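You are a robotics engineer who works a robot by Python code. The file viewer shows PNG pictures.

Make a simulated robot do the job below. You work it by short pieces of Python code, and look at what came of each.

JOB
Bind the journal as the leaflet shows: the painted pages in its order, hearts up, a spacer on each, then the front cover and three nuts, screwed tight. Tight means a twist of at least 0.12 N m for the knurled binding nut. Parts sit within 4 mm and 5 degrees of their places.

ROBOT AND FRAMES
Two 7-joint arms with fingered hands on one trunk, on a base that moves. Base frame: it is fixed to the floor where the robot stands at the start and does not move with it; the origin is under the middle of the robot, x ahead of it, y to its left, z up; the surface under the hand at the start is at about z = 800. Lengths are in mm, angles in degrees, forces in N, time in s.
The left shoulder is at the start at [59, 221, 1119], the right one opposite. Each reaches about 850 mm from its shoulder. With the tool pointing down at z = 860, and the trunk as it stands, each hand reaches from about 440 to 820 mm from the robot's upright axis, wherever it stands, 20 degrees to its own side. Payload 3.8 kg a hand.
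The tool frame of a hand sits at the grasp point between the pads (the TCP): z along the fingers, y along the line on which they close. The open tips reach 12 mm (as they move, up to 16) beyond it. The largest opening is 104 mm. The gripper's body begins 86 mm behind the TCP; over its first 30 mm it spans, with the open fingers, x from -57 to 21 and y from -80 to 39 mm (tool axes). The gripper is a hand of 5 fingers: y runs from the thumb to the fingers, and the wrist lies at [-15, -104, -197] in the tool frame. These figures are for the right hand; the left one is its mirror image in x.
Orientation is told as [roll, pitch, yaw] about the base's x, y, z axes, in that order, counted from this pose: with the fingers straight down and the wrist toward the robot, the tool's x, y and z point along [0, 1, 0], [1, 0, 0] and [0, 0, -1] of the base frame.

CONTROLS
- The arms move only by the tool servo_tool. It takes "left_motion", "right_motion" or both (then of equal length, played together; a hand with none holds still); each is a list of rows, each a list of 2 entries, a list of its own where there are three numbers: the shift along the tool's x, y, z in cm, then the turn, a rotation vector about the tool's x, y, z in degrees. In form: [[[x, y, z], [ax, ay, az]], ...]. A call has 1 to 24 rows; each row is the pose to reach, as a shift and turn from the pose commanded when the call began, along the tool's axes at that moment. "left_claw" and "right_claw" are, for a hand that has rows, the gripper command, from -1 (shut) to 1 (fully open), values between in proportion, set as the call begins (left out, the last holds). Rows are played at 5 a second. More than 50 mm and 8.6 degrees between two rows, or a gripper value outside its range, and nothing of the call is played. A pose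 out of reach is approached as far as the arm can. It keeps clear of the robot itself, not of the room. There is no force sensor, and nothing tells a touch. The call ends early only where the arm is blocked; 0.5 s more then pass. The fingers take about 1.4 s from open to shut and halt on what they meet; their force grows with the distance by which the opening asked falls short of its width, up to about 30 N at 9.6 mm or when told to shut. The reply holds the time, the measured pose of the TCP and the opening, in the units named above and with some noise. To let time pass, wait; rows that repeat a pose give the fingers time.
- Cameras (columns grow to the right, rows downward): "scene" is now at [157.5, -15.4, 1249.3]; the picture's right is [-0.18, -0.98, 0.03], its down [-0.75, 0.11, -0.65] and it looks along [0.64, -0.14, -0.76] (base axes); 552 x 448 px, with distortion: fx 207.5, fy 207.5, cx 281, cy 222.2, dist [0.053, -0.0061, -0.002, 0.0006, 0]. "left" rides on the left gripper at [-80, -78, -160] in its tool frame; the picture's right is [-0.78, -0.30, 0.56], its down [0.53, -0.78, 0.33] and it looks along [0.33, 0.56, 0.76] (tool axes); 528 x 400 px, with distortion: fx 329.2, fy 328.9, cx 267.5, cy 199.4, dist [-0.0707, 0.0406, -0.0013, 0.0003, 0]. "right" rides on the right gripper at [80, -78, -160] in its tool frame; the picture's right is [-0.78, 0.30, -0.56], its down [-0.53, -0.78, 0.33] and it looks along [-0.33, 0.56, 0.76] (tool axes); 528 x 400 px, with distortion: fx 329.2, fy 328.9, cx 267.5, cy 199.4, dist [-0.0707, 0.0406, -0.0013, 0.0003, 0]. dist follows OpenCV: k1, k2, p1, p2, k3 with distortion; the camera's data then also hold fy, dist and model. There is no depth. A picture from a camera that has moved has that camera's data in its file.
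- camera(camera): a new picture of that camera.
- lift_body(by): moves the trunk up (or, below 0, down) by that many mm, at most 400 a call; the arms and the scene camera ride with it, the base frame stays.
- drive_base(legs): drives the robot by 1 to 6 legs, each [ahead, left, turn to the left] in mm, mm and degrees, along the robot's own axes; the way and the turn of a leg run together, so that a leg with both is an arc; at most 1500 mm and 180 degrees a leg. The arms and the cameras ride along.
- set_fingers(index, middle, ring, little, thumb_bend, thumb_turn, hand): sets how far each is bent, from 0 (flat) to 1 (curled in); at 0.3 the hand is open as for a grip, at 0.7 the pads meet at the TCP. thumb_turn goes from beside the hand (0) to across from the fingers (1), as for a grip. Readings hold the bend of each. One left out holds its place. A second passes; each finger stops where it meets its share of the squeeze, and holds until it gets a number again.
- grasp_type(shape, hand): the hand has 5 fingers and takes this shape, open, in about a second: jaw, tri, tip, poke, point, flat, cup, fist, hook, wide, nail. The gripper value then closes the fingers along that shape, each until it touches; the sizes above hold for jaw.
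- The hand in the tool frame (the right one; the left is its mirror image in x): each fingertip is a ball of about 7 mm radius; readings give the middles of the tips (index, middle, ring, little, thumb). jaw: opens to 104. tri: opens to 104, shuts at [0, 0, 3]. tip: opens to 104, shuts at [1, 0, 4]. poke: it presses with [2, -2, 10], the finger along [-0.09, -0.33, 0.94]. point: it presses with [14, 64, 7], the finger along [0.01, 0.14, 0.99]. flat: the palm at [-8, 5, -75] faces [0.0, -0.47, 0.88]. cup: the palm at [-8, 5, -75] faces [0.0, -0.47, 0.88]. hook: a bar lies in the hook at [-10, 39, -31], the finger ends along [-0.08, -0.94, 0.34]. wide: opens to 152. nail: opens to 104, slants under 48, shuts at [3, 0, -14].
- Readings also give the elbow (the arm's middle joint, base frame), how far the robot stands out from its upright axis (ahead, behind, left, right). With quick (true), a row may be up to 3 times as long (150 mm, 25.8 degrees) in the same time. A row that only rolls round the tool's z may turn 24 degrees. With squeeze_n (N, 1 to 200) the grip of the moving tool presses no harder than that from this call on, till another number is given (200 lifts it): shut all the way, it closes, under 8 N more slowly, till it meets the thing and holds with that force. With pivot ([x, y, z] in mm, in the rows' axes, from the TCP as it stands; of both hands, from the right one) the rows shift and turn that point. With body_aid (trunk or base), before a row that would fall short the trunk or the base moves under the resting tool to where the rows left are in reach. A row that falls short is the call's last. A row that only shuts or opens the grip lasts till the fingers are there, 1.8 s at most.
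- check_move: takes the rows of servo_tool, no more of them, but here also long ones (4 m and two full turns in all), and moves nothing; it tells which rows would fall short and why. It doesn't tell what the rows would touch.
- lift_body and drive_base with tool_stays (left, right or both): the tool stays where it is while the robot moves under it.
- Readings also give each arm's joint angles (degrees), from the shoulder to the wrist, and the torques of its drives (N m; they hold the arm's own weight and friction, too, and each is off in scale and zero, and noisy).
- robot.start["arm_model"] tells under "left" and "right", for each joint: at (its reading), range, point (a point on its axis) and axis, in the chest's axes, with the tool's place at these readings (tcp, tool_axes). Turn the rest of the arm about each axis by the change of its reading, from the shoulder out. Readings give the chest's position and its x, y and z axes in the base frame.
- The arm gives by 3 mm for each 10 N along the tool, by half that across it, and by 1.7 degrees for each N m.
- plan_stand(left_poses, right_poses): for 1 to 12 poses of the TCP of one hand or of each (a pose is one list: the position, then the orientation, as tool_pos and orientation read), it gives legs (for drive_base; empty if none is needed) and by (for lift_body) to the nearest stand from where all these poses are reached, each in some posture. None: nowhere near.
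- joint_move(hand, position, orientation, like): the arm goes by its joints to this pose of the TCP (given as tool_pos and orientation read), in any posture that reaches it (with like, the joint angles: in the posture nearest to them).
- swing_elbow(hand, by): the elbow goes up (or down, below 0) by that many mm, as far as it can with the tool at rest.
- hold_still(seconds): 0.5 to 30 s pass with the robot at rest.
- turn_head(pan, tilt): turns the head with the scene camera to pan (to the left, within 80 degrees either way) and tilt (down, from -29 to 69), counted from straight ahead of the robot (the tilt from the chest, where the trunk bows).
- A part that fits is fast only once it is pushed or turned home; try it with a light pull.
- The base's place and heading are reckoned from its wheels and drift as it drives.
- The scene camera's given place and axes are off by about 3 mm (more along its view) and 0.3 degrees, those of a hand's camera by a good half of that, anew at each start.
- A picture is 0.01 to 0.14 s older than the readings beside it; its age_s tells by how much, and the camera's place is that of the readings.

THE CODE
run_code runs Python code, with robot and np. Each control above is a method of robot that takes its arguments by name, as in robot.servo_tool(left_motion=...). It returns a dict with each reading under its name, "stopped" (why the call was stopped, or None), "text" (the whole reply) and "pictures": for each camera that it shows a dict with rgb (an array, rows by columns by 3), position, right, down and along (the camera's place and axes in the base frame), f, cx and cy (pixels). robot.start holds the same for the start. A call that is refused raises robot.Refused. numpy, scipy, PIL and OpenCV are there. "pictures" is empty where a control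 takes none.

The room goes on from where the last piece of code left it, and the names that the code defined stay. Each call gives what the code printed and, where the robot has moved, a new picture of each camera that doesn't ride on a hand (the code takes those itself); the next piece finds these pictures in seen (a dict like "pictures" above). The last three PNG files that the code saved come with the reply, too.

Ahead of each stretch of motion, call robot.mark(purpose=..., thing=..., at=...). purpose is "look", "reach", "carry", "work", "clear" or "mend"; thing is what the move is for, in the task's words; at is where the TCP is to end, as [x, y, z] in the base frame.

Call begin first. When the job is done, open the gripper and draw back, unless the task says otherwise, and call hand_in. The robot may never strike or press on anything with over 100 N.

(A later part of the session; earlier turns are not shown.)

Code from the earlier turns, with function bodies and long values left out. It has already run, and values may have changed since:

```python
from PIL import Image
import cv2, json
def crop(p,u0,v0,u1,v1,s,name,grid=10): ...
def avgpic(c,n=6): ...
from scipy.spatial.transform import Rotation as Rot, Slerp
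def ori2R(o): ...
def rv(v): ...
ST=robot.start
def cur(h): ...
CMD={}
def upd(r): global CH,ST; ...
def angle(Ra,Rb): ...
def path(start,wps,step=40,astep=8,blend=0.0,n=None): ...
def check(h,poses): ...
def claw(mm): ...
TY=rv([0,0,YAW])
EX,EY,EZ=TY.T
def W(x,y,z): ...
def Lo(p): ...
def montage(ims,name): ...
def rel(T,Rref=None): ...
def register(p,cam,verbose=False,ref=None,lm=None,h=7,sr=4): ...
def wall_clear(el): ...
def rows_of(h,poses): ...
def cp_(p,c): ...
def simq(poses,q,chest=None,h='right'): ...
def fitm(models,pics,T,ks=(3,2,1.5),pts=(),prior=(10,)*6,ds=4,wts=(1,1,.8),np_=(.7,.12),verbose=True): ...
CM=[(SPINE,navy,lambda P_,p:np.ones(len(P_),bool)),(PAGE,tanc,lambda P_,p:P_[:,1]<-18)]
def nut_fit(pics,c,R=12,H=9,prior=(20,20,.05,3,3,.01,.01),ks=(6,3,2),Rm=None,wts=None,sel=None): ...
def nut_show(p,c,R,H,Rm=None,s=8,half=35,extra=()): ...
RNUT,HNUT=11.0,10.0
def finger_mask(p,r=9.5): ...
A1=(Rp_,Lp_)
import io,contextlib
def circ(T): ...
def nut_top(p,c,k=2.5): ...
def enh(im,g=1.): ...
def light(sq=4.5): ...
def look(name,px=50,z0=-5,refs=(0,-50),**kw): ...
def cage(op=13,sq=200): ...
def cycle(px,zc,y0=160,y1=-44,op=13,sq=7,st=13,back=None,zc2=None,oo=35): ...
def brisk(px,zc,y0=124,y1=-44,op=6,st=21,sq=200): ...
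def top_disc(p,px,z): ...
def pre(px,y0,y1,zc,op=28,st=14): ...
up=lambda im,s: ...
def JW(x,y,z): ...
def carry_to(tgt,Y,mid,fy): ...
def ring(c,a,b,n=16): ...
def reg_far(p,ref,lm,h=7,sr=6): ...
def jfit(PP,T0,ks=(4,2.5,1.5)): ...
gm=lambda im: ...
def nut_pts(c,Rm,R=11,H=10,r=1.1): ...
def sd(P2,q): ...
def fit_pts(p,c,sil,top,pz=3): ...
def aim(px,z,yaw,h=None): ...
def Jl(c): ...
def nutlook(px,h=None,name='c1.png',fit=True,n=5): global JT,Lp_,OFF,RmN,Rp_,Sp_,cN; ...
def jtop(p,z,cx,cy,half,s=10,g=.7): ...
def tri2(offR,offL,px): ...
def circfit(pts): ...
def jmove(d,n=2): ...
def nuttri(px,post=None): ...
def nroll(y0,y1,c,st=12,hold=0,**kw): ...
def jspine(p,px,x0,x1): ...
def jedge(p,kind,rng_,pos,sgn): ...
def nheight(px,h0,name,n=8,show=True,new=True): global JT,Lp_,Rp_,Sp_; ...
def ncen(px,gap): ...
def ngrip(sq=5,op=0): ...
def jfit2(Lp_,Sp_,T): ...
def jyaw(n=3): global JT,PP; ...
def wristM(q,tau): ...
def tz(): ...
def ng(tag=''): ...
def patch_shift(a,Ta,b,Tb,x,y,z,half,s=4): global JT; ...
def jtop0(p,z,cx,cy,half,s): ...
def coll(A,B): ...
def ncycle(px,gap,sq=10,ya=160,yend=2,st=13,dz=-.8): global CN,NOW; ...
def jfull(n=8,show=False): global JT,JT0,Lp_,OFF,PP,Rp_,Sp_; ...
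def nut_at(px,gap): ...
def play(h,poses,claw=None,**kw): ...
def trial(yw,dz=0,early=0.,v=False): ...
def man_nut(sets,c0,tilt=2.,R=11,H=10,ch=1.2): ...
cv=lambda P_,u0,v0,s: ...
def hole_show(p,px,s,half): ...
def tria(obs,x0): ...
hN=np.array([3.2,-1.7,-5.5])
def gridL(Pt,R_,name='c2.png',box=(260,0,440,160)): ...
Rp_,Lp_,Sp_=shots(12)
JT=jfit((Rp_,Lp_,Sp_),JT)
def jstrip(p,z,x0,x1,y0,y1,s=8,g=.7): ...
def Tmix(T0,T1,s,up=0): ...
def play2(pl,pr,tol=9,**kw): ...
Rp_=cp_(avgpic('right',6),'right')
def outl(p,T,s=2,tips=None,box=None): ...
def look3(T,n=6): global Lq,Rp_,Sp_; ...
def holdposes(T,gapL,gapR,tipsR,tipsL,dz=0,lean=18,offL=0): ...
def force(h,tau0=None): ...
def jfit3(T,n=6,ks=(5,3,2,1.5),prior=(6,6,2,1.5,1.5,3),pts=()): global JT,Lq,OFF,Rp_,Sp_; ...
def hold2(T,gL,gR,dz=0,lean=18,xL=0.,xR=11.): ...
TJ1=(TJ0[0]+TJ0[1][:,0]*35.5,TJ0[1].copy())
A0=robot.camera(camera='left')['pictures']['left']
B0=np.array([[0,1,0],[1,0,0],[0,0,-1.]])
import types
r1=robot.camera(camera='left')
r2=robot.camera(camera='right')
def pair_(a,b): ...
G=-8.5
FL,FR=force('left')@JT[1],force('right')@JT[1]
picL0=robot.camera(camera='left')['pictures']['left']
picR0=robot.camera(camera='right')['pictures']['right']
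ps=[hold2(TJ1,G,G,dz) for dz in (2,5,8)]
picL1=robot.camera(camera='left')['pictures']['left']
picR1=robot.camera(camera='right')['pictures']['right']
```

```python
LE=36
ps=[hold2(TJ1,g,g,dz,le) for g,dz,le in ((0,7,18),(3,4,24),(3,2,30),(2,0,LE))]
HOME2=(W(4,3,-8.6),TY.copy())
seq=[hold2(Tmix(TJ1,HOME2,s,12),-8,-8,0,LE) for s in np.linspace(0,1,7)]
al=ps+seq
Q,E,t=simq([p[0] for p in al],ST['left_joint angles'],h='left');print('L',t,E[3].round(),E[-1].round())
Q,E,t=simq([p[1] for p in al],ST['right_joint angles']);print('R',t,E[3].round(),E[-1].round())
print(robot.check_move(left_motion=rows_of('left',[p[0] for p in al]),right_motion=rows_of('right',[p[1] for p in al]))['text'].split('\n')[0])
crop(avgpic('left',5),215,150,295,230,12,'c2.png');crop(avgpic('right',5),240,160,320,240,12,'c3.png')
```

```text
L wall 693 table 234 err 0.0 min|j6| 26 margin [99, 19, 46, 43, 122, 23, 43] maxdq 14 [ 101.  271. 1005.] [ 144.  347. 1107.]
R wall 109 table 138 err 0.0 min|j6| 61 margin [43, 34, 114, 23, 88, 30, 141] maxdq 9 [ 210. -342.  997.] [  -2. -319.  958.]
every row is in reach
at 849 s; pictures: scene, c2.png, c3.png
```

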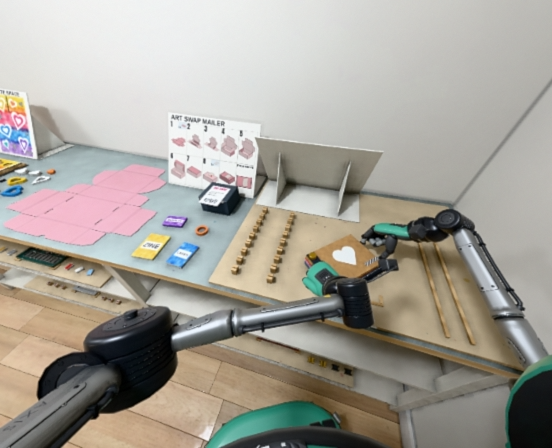

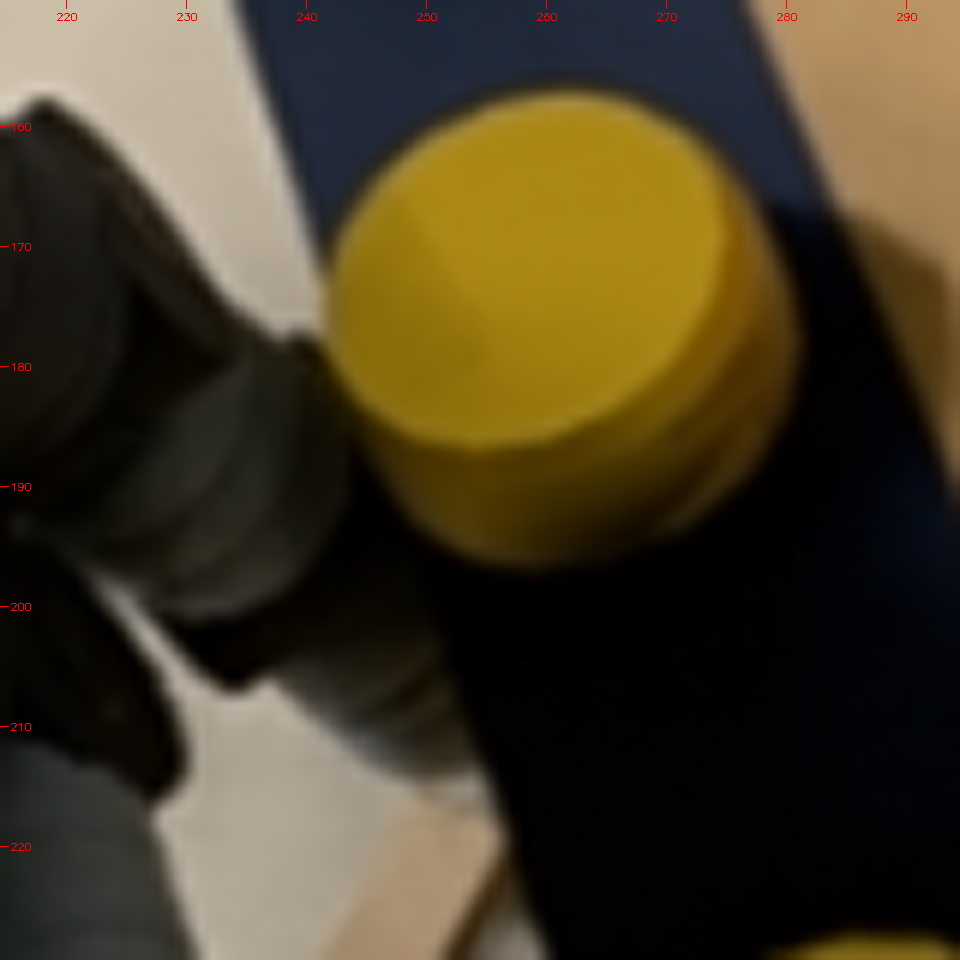

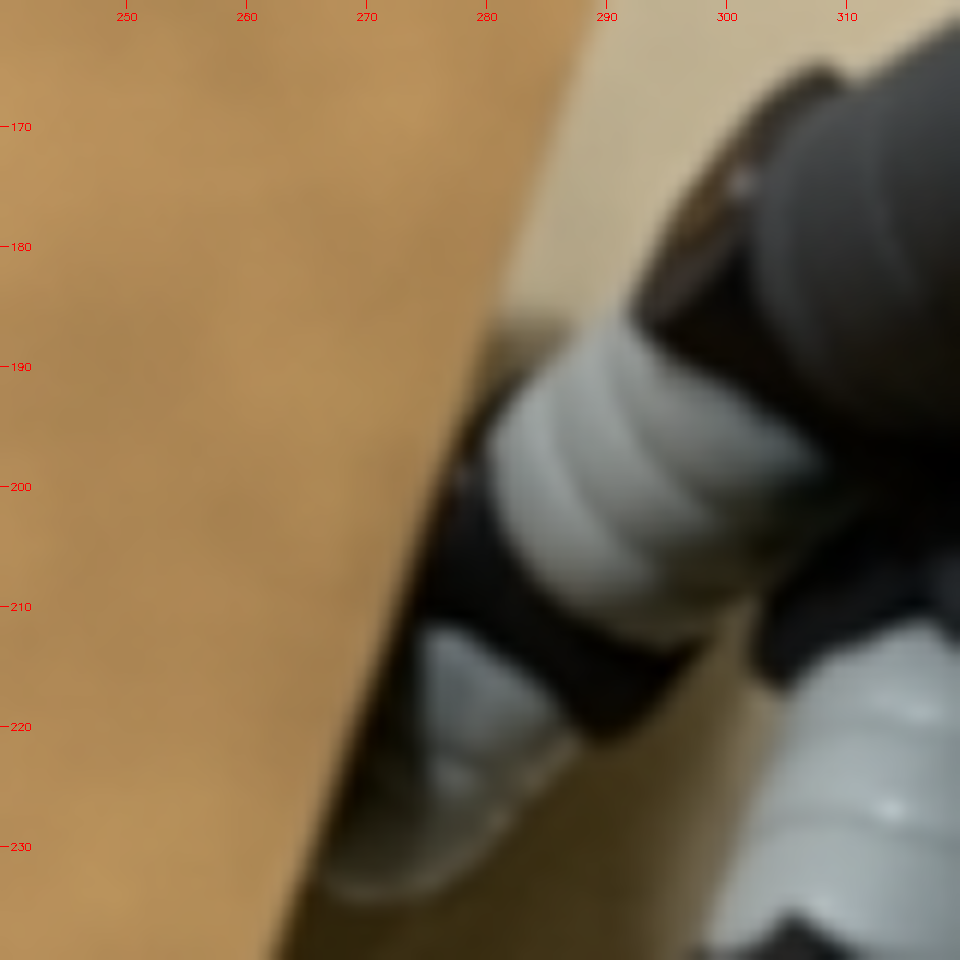

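```python
play2([p[0] for p in ps],[p[1] for p in ps])
TAU0={h:np.array(ST[h+'_joint torques']) for h in('left','right')}
G=-7.5
ps=[hold2(TJ1,g,g,dz,LE) for g,dz in ((-2,-1),(-5,-1),(G,-1))]
play2([p[0] for p in ps],[p[1] for p in ps]);FL,FR=force('left')@JT[1],force('right')@JT[1];print('F left',FL.round(1),'F right',FR.round(1))
picL0=robot.camera(camera='left')['pictures']['left'];picR0=robot.camera(camera='right')['pictures']['right']
assert abs(FL[1])<25
ps=[hold2(TJ1,G,G,dz,LE) for dz in (2,5,8)]
play2([p[0] for p in ps],[p[1] for p in ps]);print('F left',(force('left')@JT[1]).round(1),'F right',(force('right')@JT[1]).round(1))
picL1=robot.camera(camera='left')['pictures']['left'];picR1=robot.camera(camera='right')['pictures']['right']
Image.fromarray(cv2.resize(np.vstack([pair_(picL0,picR0),pair_(picL1,picR1)]),None,fx=1.5,fy=1.5,interpolation=cv2.INTER_CUBIC)).save('c1.png')
```

```text
left t 854.1 off(J) [-1.7 -1.5  1.5] 0.3 [0.0, 44.2, 3.8] [-0.4, -46.5, 3.3] [10.39, -6.6, 5.39, 5.04, -0.86, 0.24, -0.11]
right t 854.1 off(J) [ 1.1 -1.7 -1.3] 0.3 [1.3, 28.6, 4.7] [0.3, -28.9, 2.8] [8.18, 11.0, 4.6, 5.95, 1.32, 0.13, 0.07]
wall 133
left t 855.2 off(J) [-0.7  3.4  0.9] 1.0 [1.4, 45.5, 4.8] [-0.4, -46.5, 3.3] [9.4, -7.84, 4.59, 4.28, -0.78, 1.63, -0.06]
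right t 855.2 off(J) [-1.  -3.4  2.4] 0.8 [0.3, 28.6, 4.4] [-0.8, -29.3, 1.9] [6.3, 6.62, 1.8, 6.17, 2.08, -0.77, 0.27]
wall 128
F left [  0.9 -10.   -6.4] F right [ 1.5  8.4 -2.4]
left t 856.7 off(J) [ 0.6  1.8 -0.4] 1.0 [3.1, 45.5, 2.3] [-0.4, -46.5, 3.3] [10.68, -8.82, 5.53, 4.88, -0.85, 1.87, -0.16]
right t 856.7 off(J) [-0.4 -4.  -0.2] 0.6 [0.3, 28.6, 4.4] [-0.8, -29.3, 1.9] [6.95, 6.32, 1.71, 6.78, 2.79, -0.84, 0.25]
wall 129
F left [  0.8 -10.8  -4.5] F right [ 2.  10.1 -0.3]
at 857 s; pictures: scene, c1.png
```

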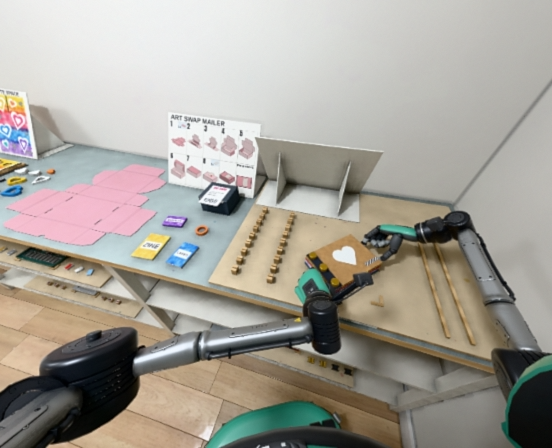

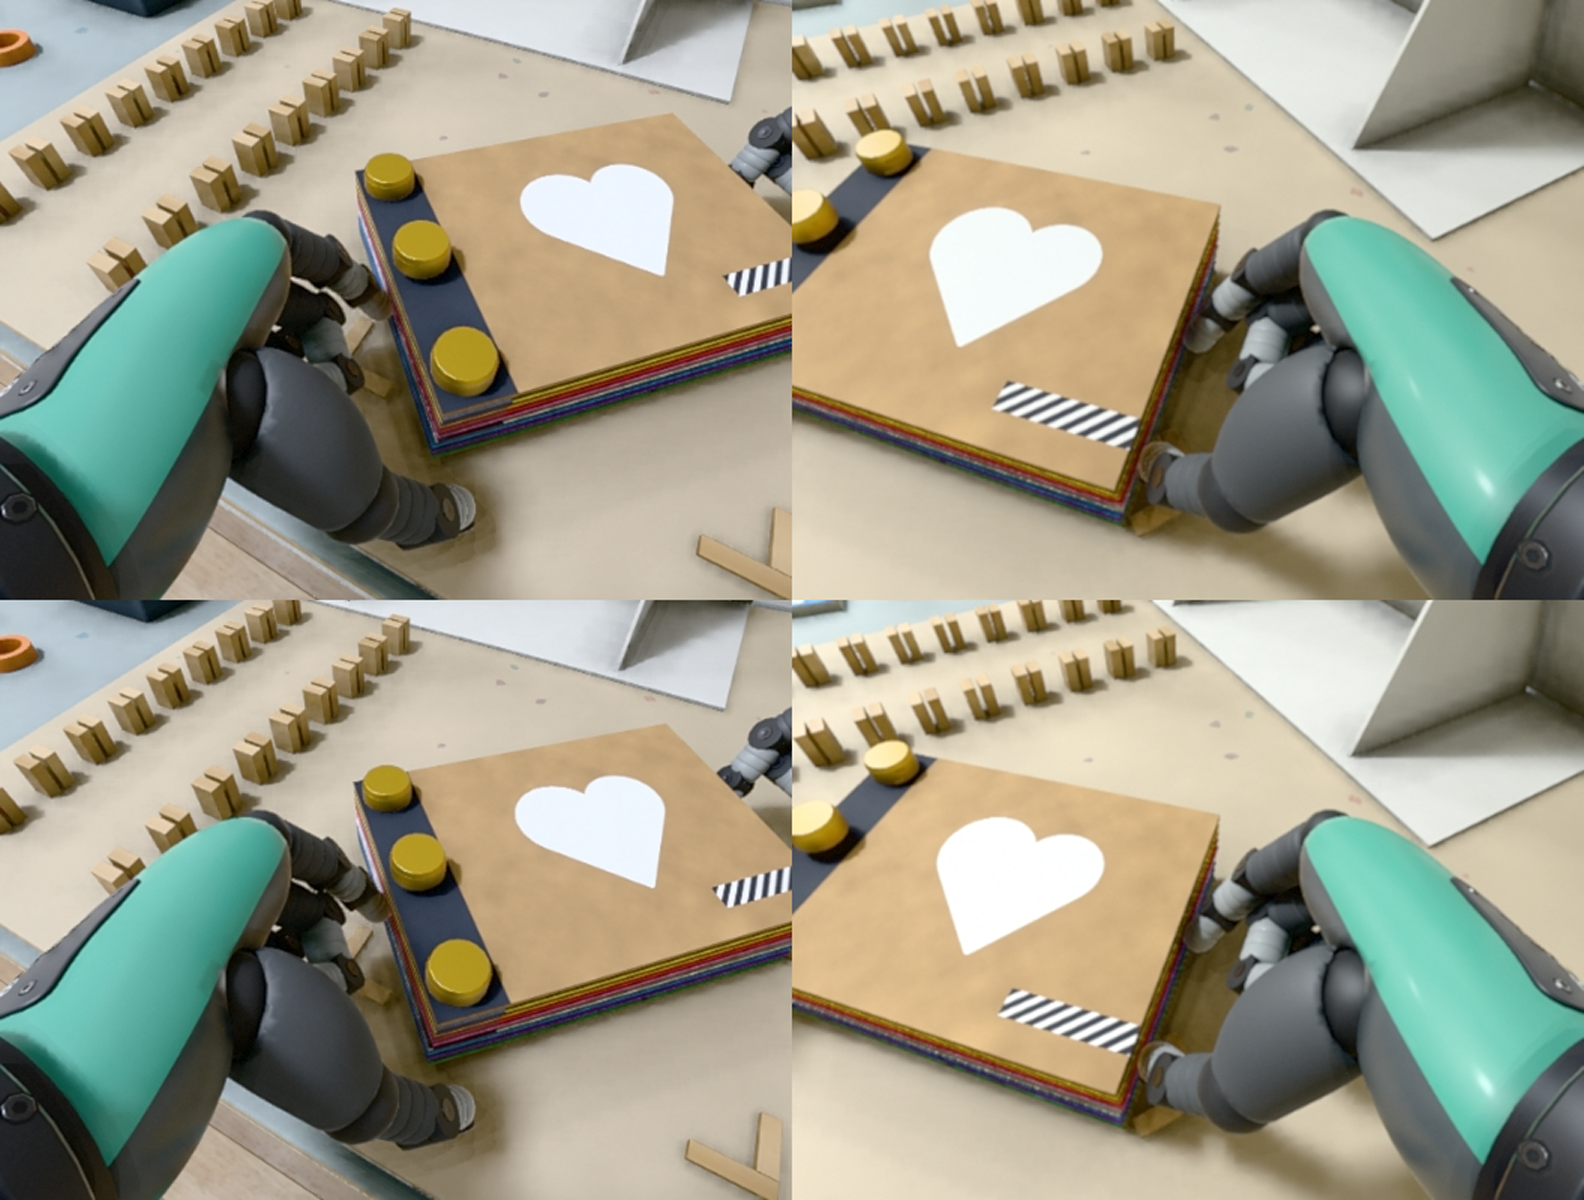

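```python
def fit1(p,T,ks=(6,4,2,1.5)):
    q=dict(p);q.pop('_raw',None)
    with contextlib.redirect_stdout(io.StringIO()): return fitm(CM,[q],T,ks=ks,np_=(.001,.001),prior=(10,10,10,3,3,3),wts=(1,))
for nm,a,b in (('left',picL0,picL1),('right',picR0,picR1)):
    Ts=[fit1(cp_(p,nm),TJ1) for p in (a,b)]
    for T in Ts: print(nm,rel(T),[round(float(Lo(T[0]+T[1]@np.array([x,y,1.5]))[2]),1) for x,y in((-65,12),(65,12),(65,-167),(-65,-167))])
Sp_=register(avgpic('scene',6),'scene',False);print('scene',rel(fit1(Sp_,TJ1,(3,2,1.5))))
crop(avgpic('left',4),230,200,400,340,6,'c2.png');crop(avgpic('right',4),150,250,300,380,6,'c3.png')
```

```text
left (array([-30.85,  -3.36,  -7.44]), array([ 0.22, -0.02, 44.89])) [-6.0, -5.8, -6.4, -6.6]
left (array([-31.34,  -2.1 ,  -7.47]), array([ 0.17, -0.04, 44.78])) [-6.1, -5.8, -6.3, -6.5]
right (array([-31.87,  -3.22, -10.97]), array([ 0.04, -0.88, 44.71])) [-10.4, -8.6, -7.7, -9.5]
right (array([-31.74,  -3.93,  -9.41]), array([-0.1 , -1.51, 44.3 ])) [-9.5, -6.5, -4.5, -7.5]
scene (array([-31.02,  -4.76,  -8.09]), array([-1.1 ,  0.76, 44.01]))
at 863 s; pictures: c2.png, c3.png
```

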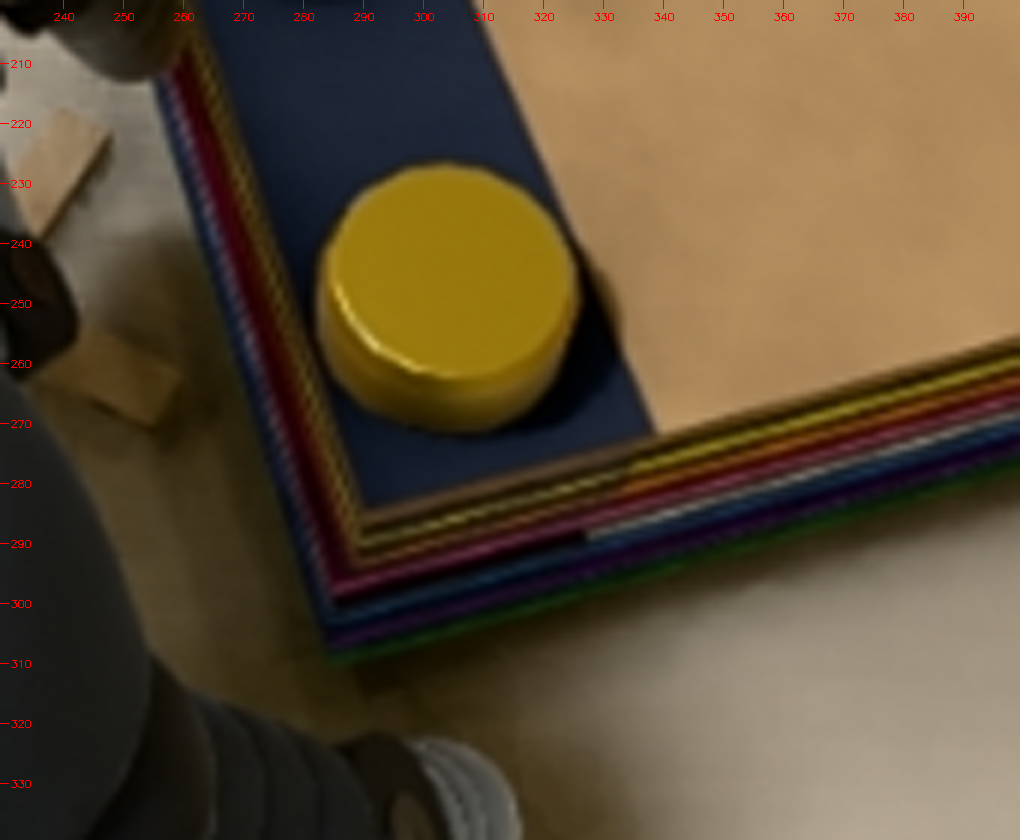

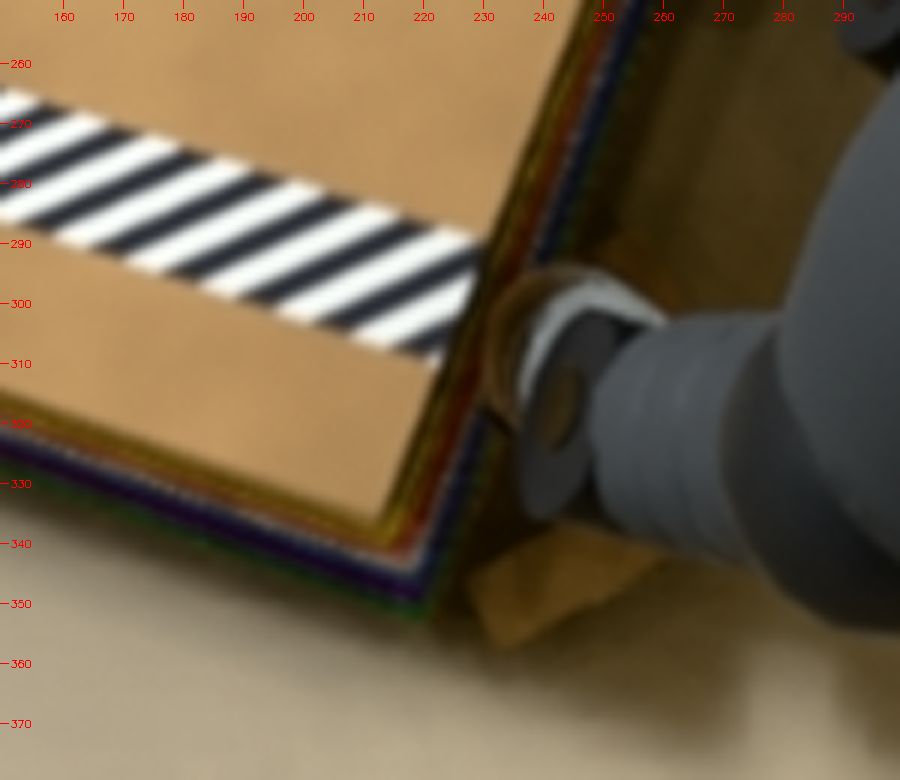

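```python
R31=TY@rv([0,0,31.5]);T31=(W(-5,-80.5,-8.35)-R31@np.array([0,-77.5,0]),R31)
ss=np.linspace(0,1,7)[1:]
ps=[hold2(Tmix(TJ1,T31,s),-6,-6,8-5*s,LE) for s in ss]+[hold2(T31,g,g,dz,LE) for g,dz in((0,3),(10,6))]
Q,E,t=simq([p[1] for p in ps],ST['right_joint angles']);print('R',t);assert min(wall_clear(e) for e in E)>55
assert 'every' in robot.check_move(left_motion=rows_of('left',[p[0] for p in ps]),right_motion=rows_of('right',[p[1] for p in ps]))['text']
robot.mark(purpose='mend',thing='the journal: slide it back towards its corner blocks',at=[float(v) for v in ps[-3][1][0]])
play2([p[0] for p in ps],[p[1] for p in ps])
look3(T31,4)
```

```text
R wall 100 table 142 err 0.0 min|j6| 77 margin [62, 52, 119, 51, 88, 32, 145] maxdq 3
left t 868.3 off(J) [-1.6 -1.9  0.8] 0.4 [-0.3, 44.6, 4.2] [-0.4, -46.5, 3.3] [9.86, -4.07, 6.12, 5.1, -0.76, 0.36, -0.06]
right t 868.3 off(J) [ 1.2 -1.3 -3. ] 0.2 [0.3, 28.6, 4.4] [-0.4, -29.4, 3.2] [5.33, 11.25, 4.97, 6.05, 1.11, 0.26, 0.17]
wall 101
at 868 s; pictures: scene, c1.png, c2.png, c3.png
```

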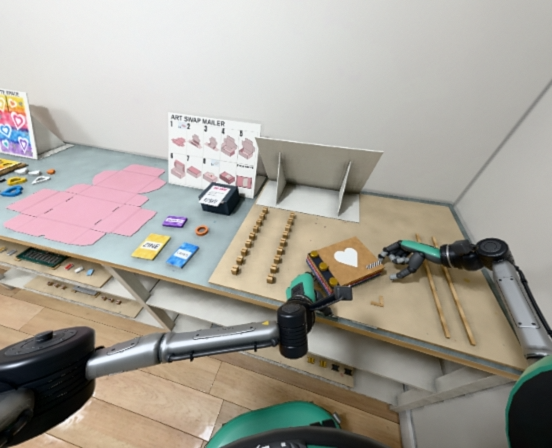

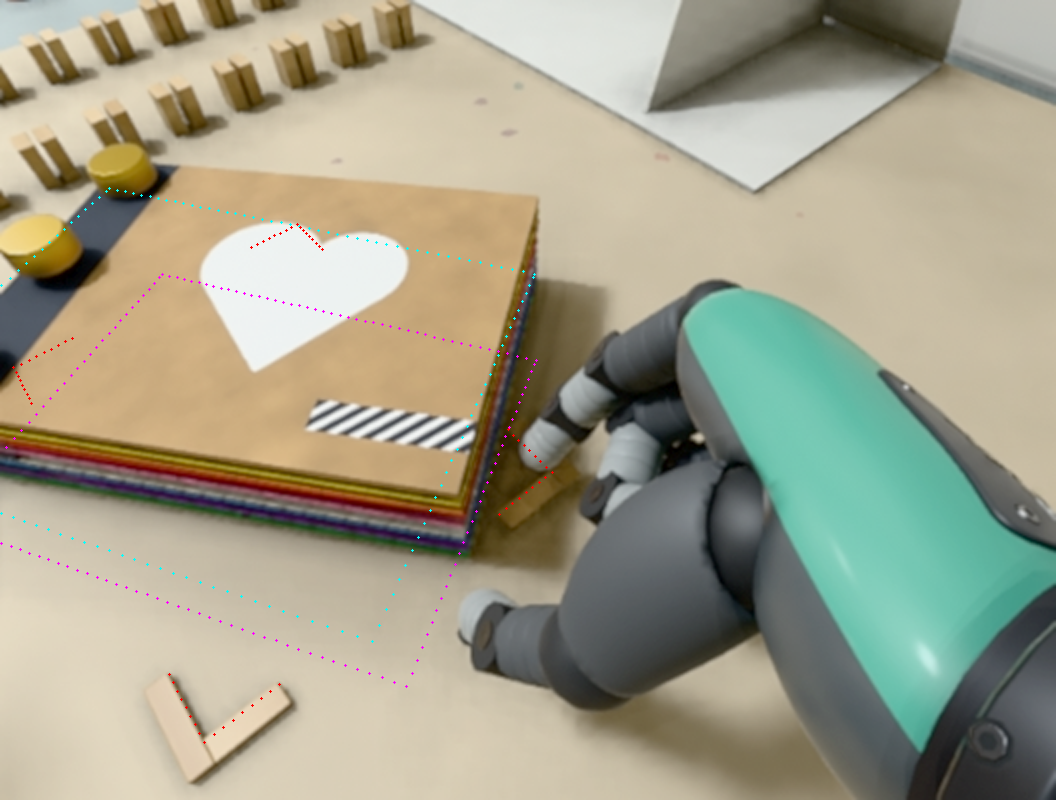

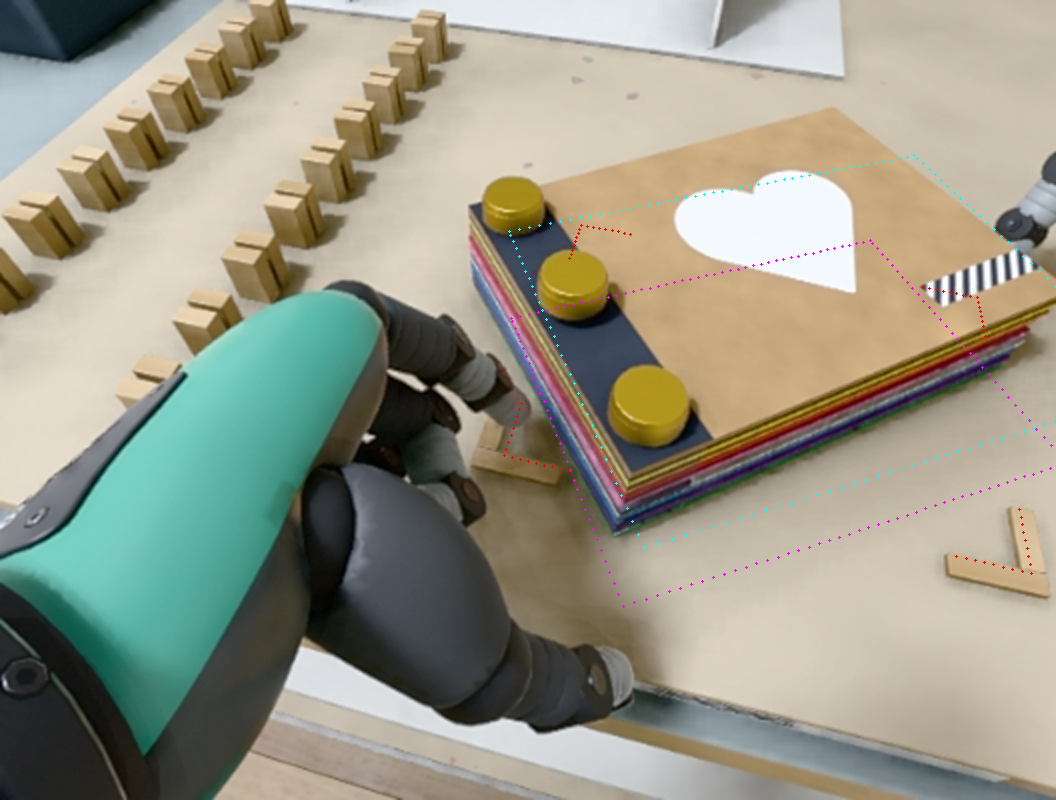

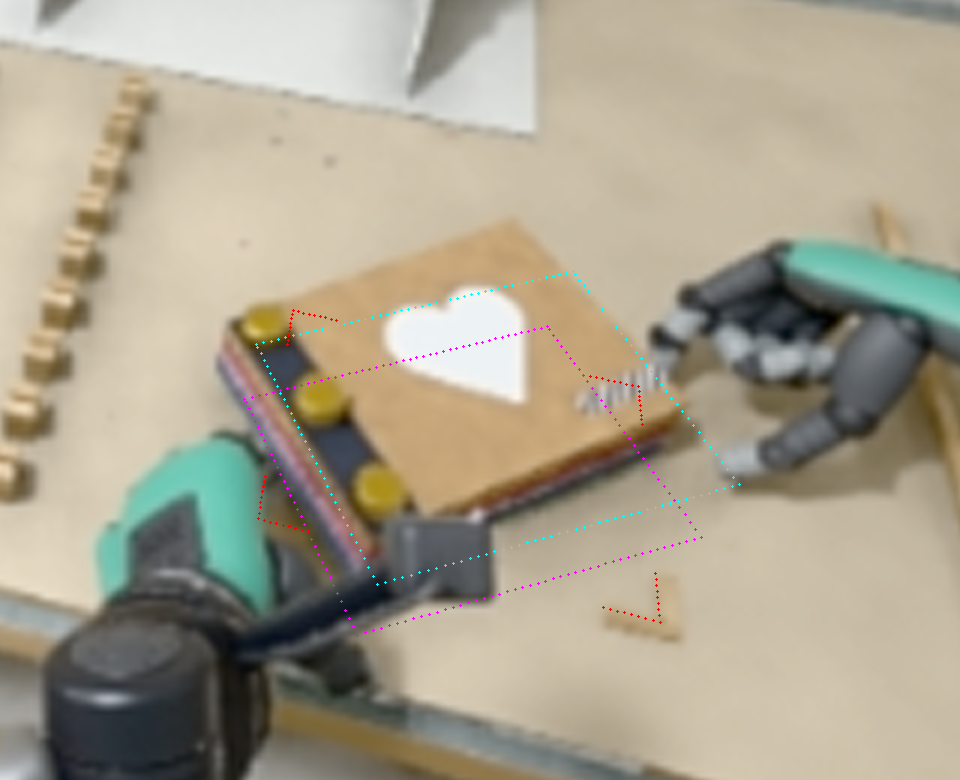

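```python
pts=[(0,(65,-167.5,1.5),(269,98)),(0,(-65,-167.5,1.5),(230.5,246)),(0,(65,-14.4,1.5),(89,83)),(1,(65,12.5,1.5),(234.5,102)),(1,(-65,-14.4,1.5),(355.5,219.5)),(1,(-65,12.5,1.5),(315.5,236.5)),(1,(65,-167.5,1.5),(417,54)),(2,(65,-167.5,1.5),(355.3,236))]
jfit3(TJ1,pts=pts)
for nm,P_ in (('far spine tips',[(42,13.6),(66.1,-10.4)]),('near spine tips',[(-41.3,13.6),(-65.3,-10.4)]),('far fore tips',[(66.1,-143.4),(42,-167.4)])): print(nm,[Jl(W(x,y,-50))[:2].round(1).tolist() for x,y in P_])
```

```text
cam [-0.3 -0.5  0.4  0.   0.1  0.2]
  n 123 mad 0.07;  n 146 mad 0.11;  n 116 mad 0.73; cam [ 0.6 -2.1 -0.2 -0.3  0.1  0.1]
(array([-25.46,   0.05, -10.66]), array([-0.57,  0.09, 38.54])) centre [ 22.8 -60.5  -8.5]
far spine tips [[61.4, -31.1], [65.3, -64.9]]
near spine tips [[-3.8, 20.8], [-37.5, 17.0]]
far fore tips [[-17.6, -168.9], [-51.4, -172.7]]
at 868 s; pictures: c1.png, c2.png, c3.png
```

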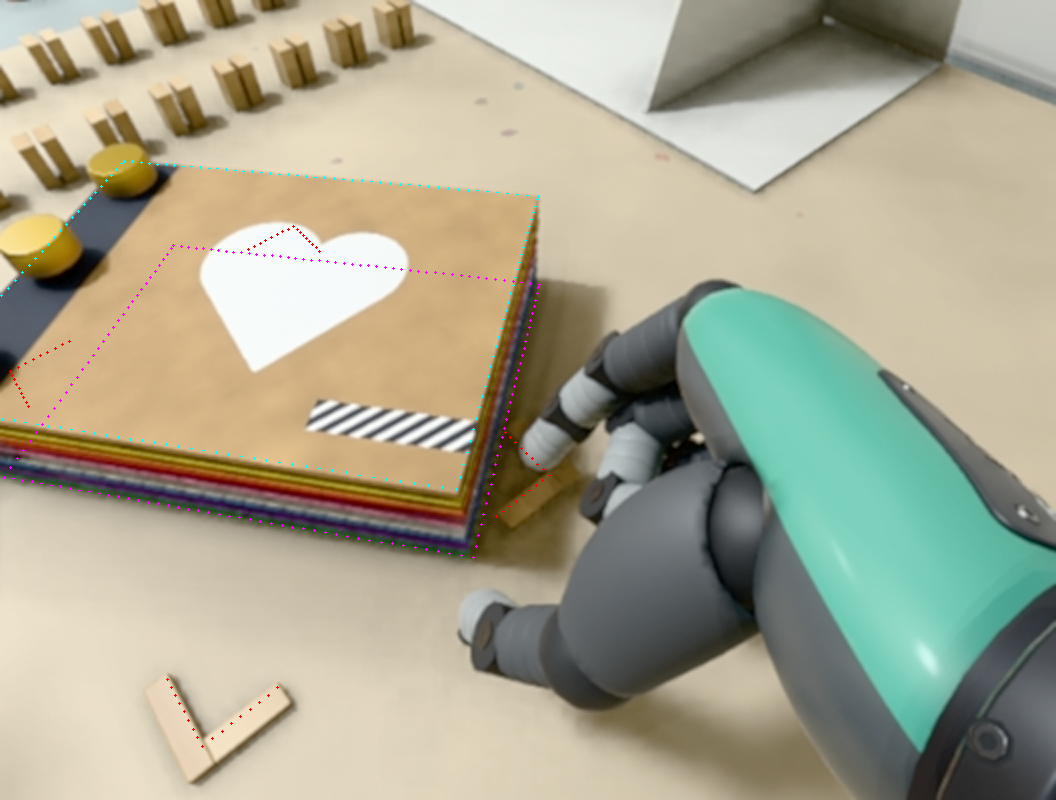

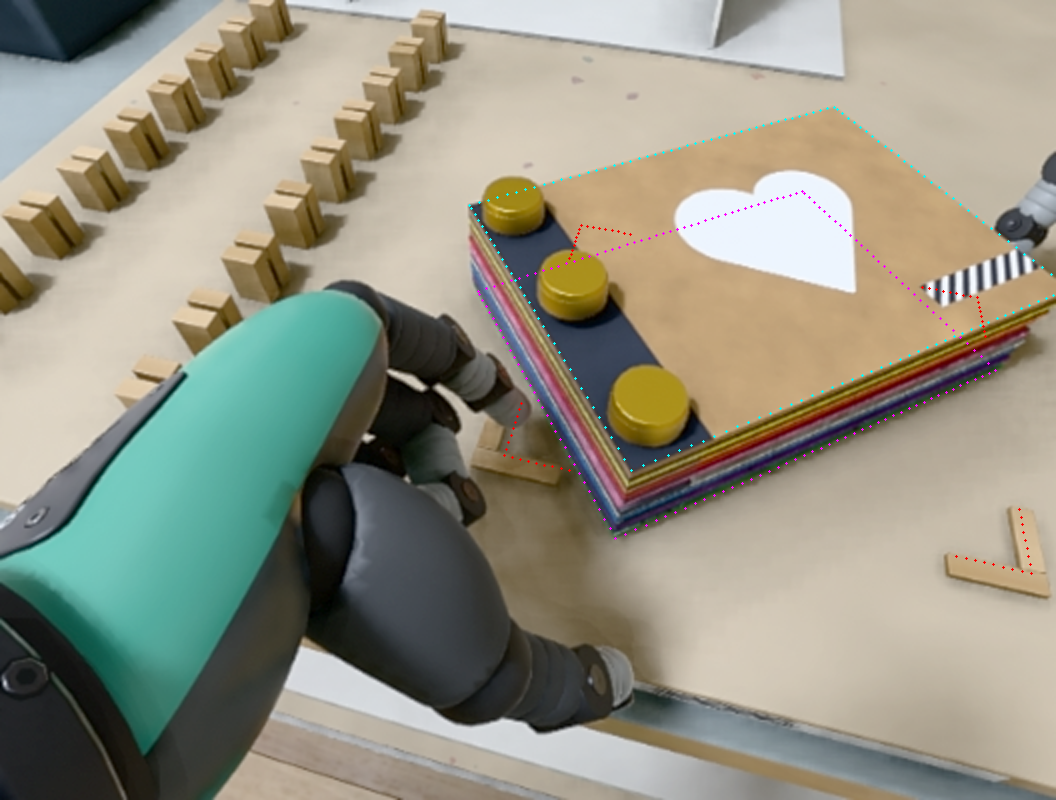

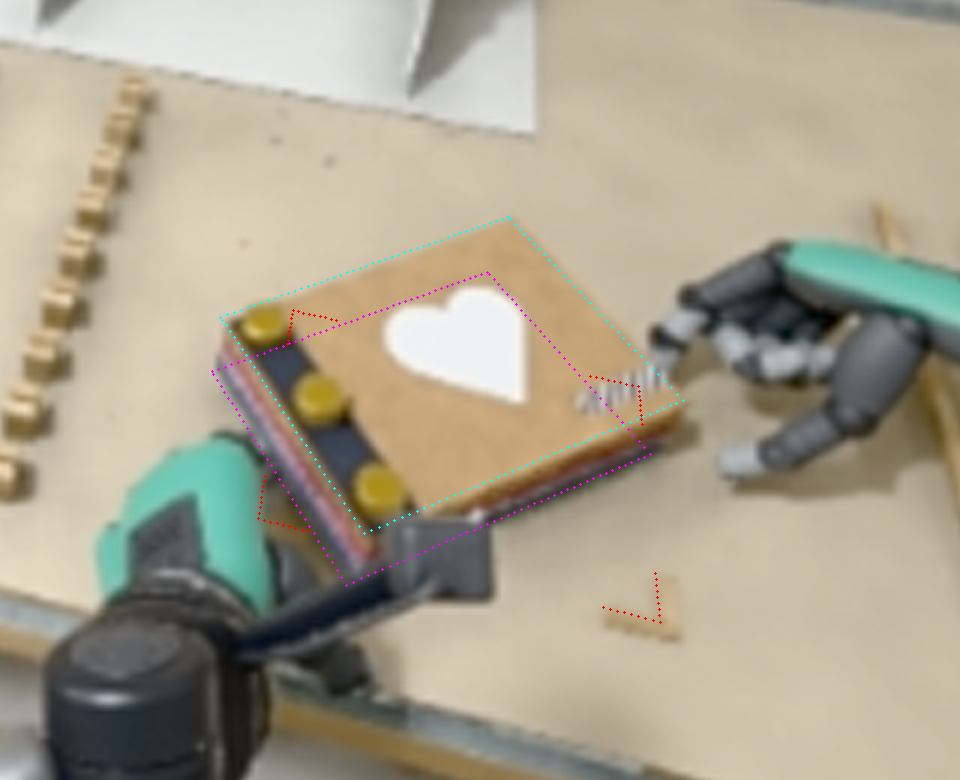

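```python
JT=(np.r_[JT[0][:2],W(0,0,-8.4)[2]]-JT[1][:,0]*np.array([1.5,1.5,0]),TY@rv([0,0,38.5]));JT0=(JT[0].copy(),JT[1].copy())
OBS=(np.array([473.3,147.6,1060.1]),ori2R([7.1,.9,-59.8]))
Rn=ori2R([0,0,95]);cm=JW(0,-1,-7.1+5);ph=cm-Rn@hN+EZ*42
robot.mark(purpose='reach',thing='third knurled binding nut on the middle post',at=[float(v) for v in ph-EZ*42])
pL,RL=CMD['left'];pR,RR=CMD['right'];n=17
pl=path(CMD['left'],[(pL+EZ*50+JT[1][:,1]*20,RL),OBS],blend=.6,n=n)
Rm1=Slerp([0,1],Rot.from_matrix([RR,Rn]))(.25).as_matrix()
pr=path(CMD['right'],[(pR+EZ*62-JT[1][:,1]*4,Rm1),(ph,Rn)],blend=.4,n=n)
print(max(angle(pl[i][1],pl[i+1][1]) for i in range(n-1)),max(angle(pr[i][1],pr[i+1][1]) for i in range(n-1)))
print([Jl(p).round().tolist() for p,R in pr]);print([Jl(p).round().tolist() for p,R in pl])
Q,E,t=simq(pr,ST['right_joint angles']);print(t,E[-1].round());Q2,E2,t2=simq(pl,ST['left_joint angles'],h='left');print(t2,Q2[-1].round())
print(robot.check_move(left_motion=rows_of('left',pl),right_motion=rows_of('right',pr))['text'].split('\n')[0])
for ya in (160,170,180):
    ps2=[(cm-ori2R([0,0,y])@hN,ori2R([0,0,y])) for y in np.linspace(95,ya,8)];print(ya,simq(ps2,Q[-1])[2])
```

```text
6.2239306473039075 4.479975885794999
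[[-63.0, -184.0, -9.0], [-63.0, -185.0, 6.0], [-63.0, -185.0, 21.0], [-63.0, -185.0, 34.0], [-59.0, -176.0, 39.0], [-54.0, -161.0, 38.0], [-49.0, -147.0, 38.0], [-44.0, -132.0, 37.0], [-38.0, -118.0, 37.0], [-33.0, -103.0, 37.0], [-28.0, -88.0, 36.0], [-23.0, -74.0, 36.0], [-17.0, -59.0, 36.0], [-12.0, -45.0, 35.0], [-7.0, -30.0, 35.0], [-2.0, -16.0, 35.0], [4.0, -1.0, 34.0]]
[[-63.0, 50.0, 6.0], [-58.0, 60.0, 28.0], [-47.0, 66.0, 41.0], [-33.0, 72.0, 52.0], [-20.0, 78.0, 63.0], [-7.0, 84.0, 74.0], [7.0, 90.0, 85.0], [20.0, 96.0, 96.0], [33.0, 102.0, 107.0], [47.0, 108.0, 118.0], [60.0, 114.0, 129.0], [73.0, 119.0, 140.0], [86.0, 125.0, 151.0], [100.0, 131.0, 161.0], [113.0, 137.0, 172.0], [126.0, 143.0, 183.0], [140.0, 149.0, 194.0]]
wall 84 table 136 err 0.0 min|j6| 81 margin [65, 55, 120, 38, 83, 25, 122] maxdq 3 [ 212. -336.  995.]
wall 792 table 270 err 0.0 min|j6| 42 margin [74, 41, 53, 26, 62, 43, 52] maxdq 12 [ 96.  29. -87.  85. 102. -59. -29.]
every row is in reach
160 wall 136 table 132 err 0.0 min|j6| 85 margin [82, 54, 110, 41, 84, 4, 64] maxdq 8
170 wall 136 table 133 err 0.0 min|j6| 85 margin [82, 54, 103, 41, 82, 2, 56] maxdq 9
180 wall 136 table 133 err 0.0 min|j6| 85 margin [82, 54, 94, 41, 79, 2, 49] maxdq 10
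at 868 s; pictures: scene
```

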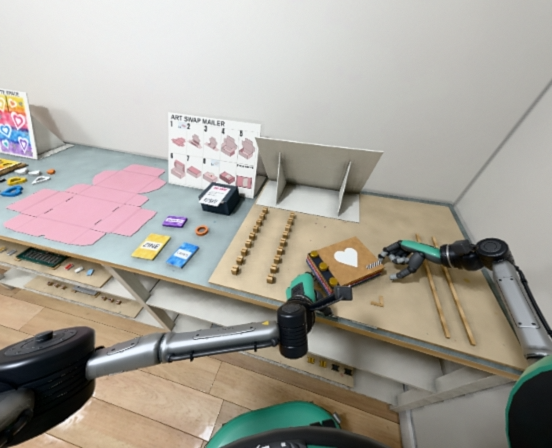

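```python
play2(pl,pr,left_claw=claw(8))
upd(robot.grasp_type(shape='nail',hand='right'))
jfull();jfull()
for px,g in((-50,1),(0,5),(50,1)): c_=nut_at(px,g)
montage([jtop(Lp_,-7.1,0,-30,80,5),jtop(Rp_,-7.1,0,-30,80,5)],'c1.png')
cm=JW(0,-1,-2.1)
for ya in (170,180): print(ya,check('right',[(cm-ori2R([0,0,y])@hN,ori2R([0,0,y])) for y in np.linspace(100,ya,10)]))
```

```text
left t 872.5 off(J) [-1.7 -1.1  0.4] 0.1 [-1.6, 11.2, 4.0] [0.3, -12.2, 2.7] [16.3, -0.47, 8.3, -0.11, 0.18, 0.73, 0.04]
right t 872.5 off(J) [ 0.2 -3.1 -1. ] 0.4 [0.3, 28.6, 4.4] [-0.4, -29.4, 3.2] [8.12, 6.19, 6.0, 5.42, 0.97, 0.28, 0.24]
wall 139
   journal (array([-28.  ,  -2.95,  -8.51]), array([-0.44,  0.32, 38.73])) off [-1.7  0.5  0.9] n 57 mad 0.18;  n 73 mad 0.07;  n 93 mad 0.12; cam [
   journal (array([-27.96,  -3.03,  -8.7 ]), array([-0.54,  0.44, 38.73])) off [-1.6  0.4  0.7] n 56 mad 0.18;  n 73 mad 0.08;  n 94 mad 0.12; cam [
   nut [-50.39  -0.3   -5.98] in tool [ 49.6 -25.2  39.7]
   nut [-0.8  -0.06 -1.54] in tool [ 6.3 -1.  36.1]
   nut [48.94 -0.1  -4.81] in tool [-37.2  23.   40.2]
170 every row is in reach
180 every row is in reach
at 874 s; pictures: scene, c1.png
```

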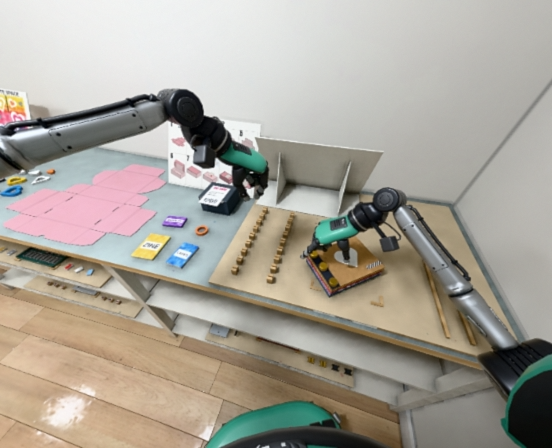

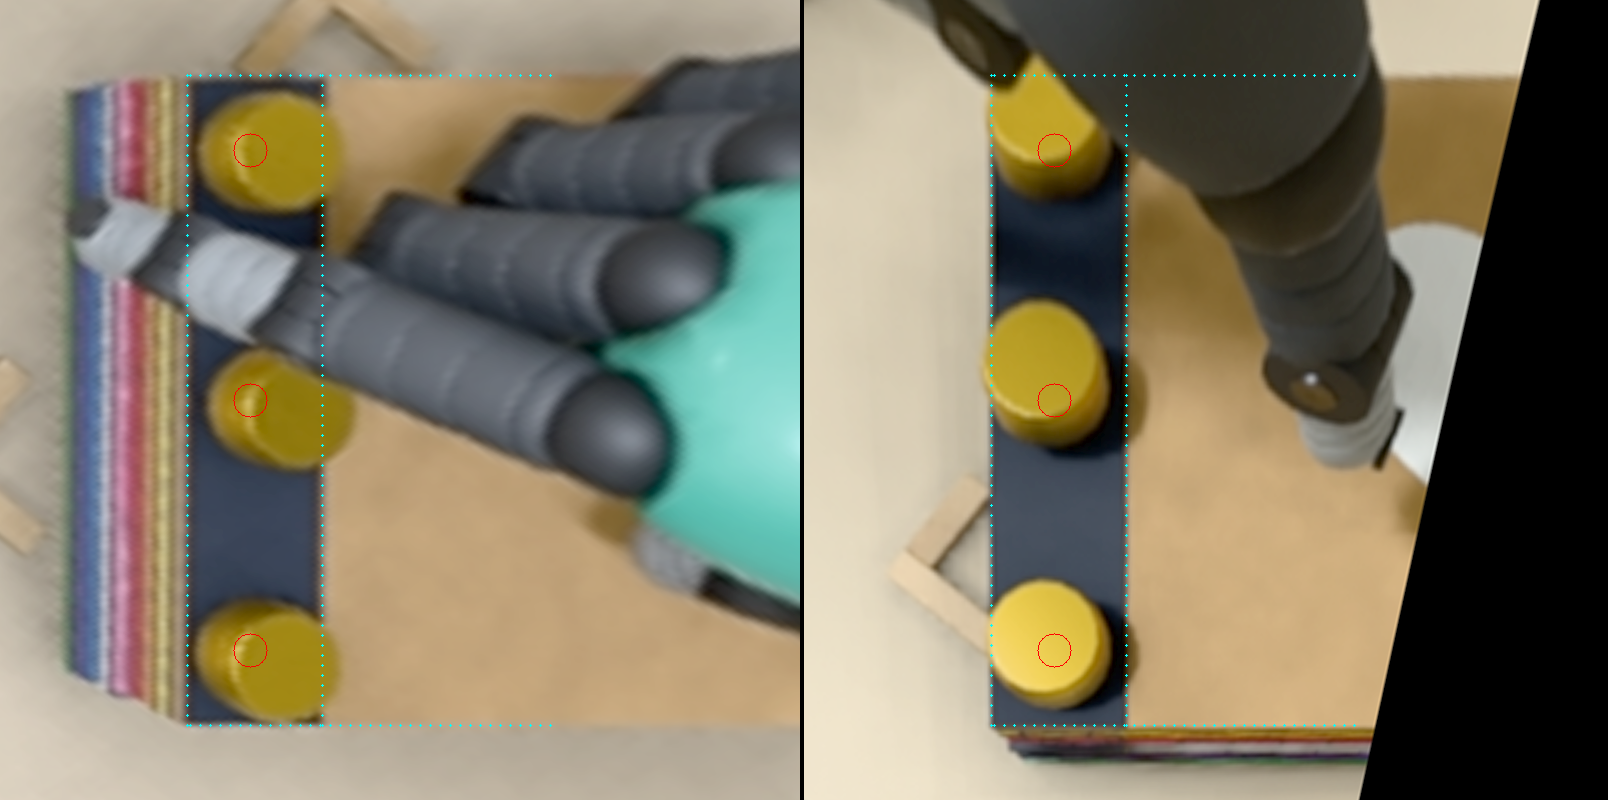

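```python
hN=np.array([3.8,-1.7,-5.5]);OFFN=np.array([-1.,0.,0.3]);PXY=(-.7,-.1)
def mcen(gap): return JW(PXY[0],PXY[1],-7.1+gap)-OFFN
GAP=5.3;CN=mcen(GAP)-EZ*1.2;YA,YB=172,68
p0,R0=CMD['right'];c0=p0+R0@hN
ps=[]
for s,y in zip((.12,.24,.36,.48,.58,.68,.78,.88,.96,1),np.r_[np.linspace(95,YA,10)[1:],YA]):
    R_=ori2R([0,0,y]);c_=CN+(c0-CN)*[(1-s)**2,(1-s)**2,1-s];ps.append((c_-R_@hN,R_))
ps=path(CMD['right'],ps,step=100,astep=8.5)
Q,E,t=simq(ps,ST['right_joint angles']);print(t,check('right',ps))
play('right',ps,claw=claw(35),squeeze_n=200);ng()
def nin(gap,show=True):
    """nut in the tool frame, from the right camera alone, height taken as known"""
    p=cp_(avgpic('right',3),'right');P,R_=cur('right');p['_mask']=finger_mask(p,9)
    with contextlib.redirect_stdout(io.StringIO()): c=nut_fit([p],mcen(gap),RNUT,HNUT,prior=(5,5,.01,.2,.05,.01,.01),ks=(6,3,1.5))[0]
    h=(c-P)@R_;print('   nut in tool',h.round(1),'centre in arm axes',(c-mcen(gap)).round(1))
    if show: montage([gm(nut_show(p,c,11,10,s=8,half=50))],'c1.png')
    return c,h
c_,h_=nin(GAP)
```

```text
wall 142 table 134 err 0.0 min|j6| 92 margin [87, 55, 101, 41, 81, 3, 55] maxdq 7 every row is in reach
 t 876.0 c [ 1.6 -1.1 -1.9] open 34.7 [2.1, 25.1, -13.8] [1.2, -24.5, -15.4] 0.68 0.48 1.0 [3.35, 1.03, -0.34, 0.19] tz 0.16 wall 191
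   nut in tool [ 2.4 -0.2 -8.5] centre in arm axes [0.4 0.5 0. ]
at 876 s; pictures: scene, c1.png
```

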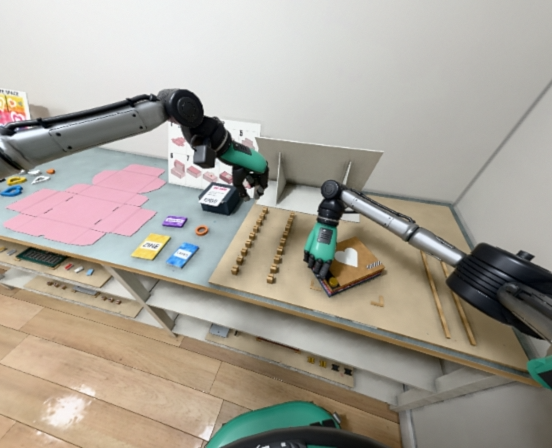

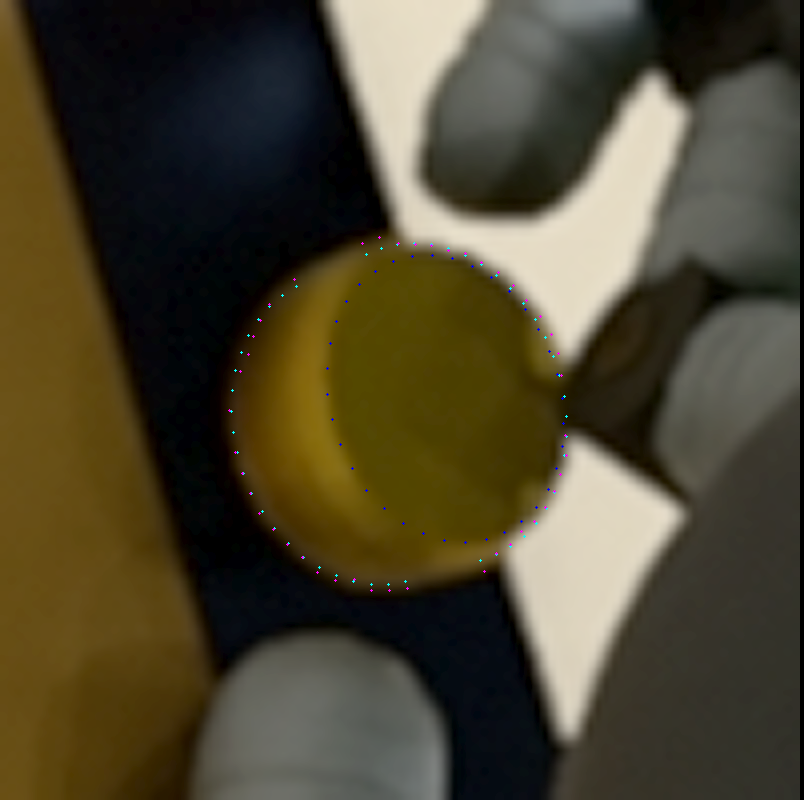

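```python
robot.mark(purpose='work',thing='third knurled binding nut: screw it down',at=[float(v) for v in CN-ori2R([0,0,YB])@hN])
CN=mcen(GAP)+np.array([0,.5,-.7])
ngrip(10,6)
nroll(YA,120,CN,st=11);ng('120')
assert ST['right_opening']>11.5 and tz()<.33
nroll(120,YB,CN-EZ*.3,st=11);ng('68')
jyaw(4);c_,h_=nin(GAP-.3)
```

```text
grip t 877.3 c [-0.5 -2.  -1.2] open 16.2 [3.2, 14.8, -12.4] [2.5, -17.0, -14.2] 0.73 0.5 1.0 [2.63, 0.66, -0.26, 0.11] tz 0.08 wall 190
120 t 878.8 c [-0.1 -0.1 -0.5] open 14.9 [3.9, 14.8, -12.9] [3.2, -17.2, -14.7] 0.73 0.5 1.0 [3.32, 1.01, 0.49, 0.09] tz 0.05 wall 107
68 t 880.2 c [ 1.5 -0.6 -0.6] open 14.7 [4.2, 14.3, -12.4] [3.2, -17.2, -14.7] 0.73 0.5 1.0 [2.81, -0.37, 1.01, 0.14] tz 0.23 wall 43
   journal (array([-27.94,  -3.2 ,  -8.7 ]), array([-0.54,  0.44, 38.66]))
   nut in tool [ 5.4 -2.5 -6.6] centre in arm axes [-0.3 -0.2  0. ]
at 880 s; pictures: scene, c1.png
```

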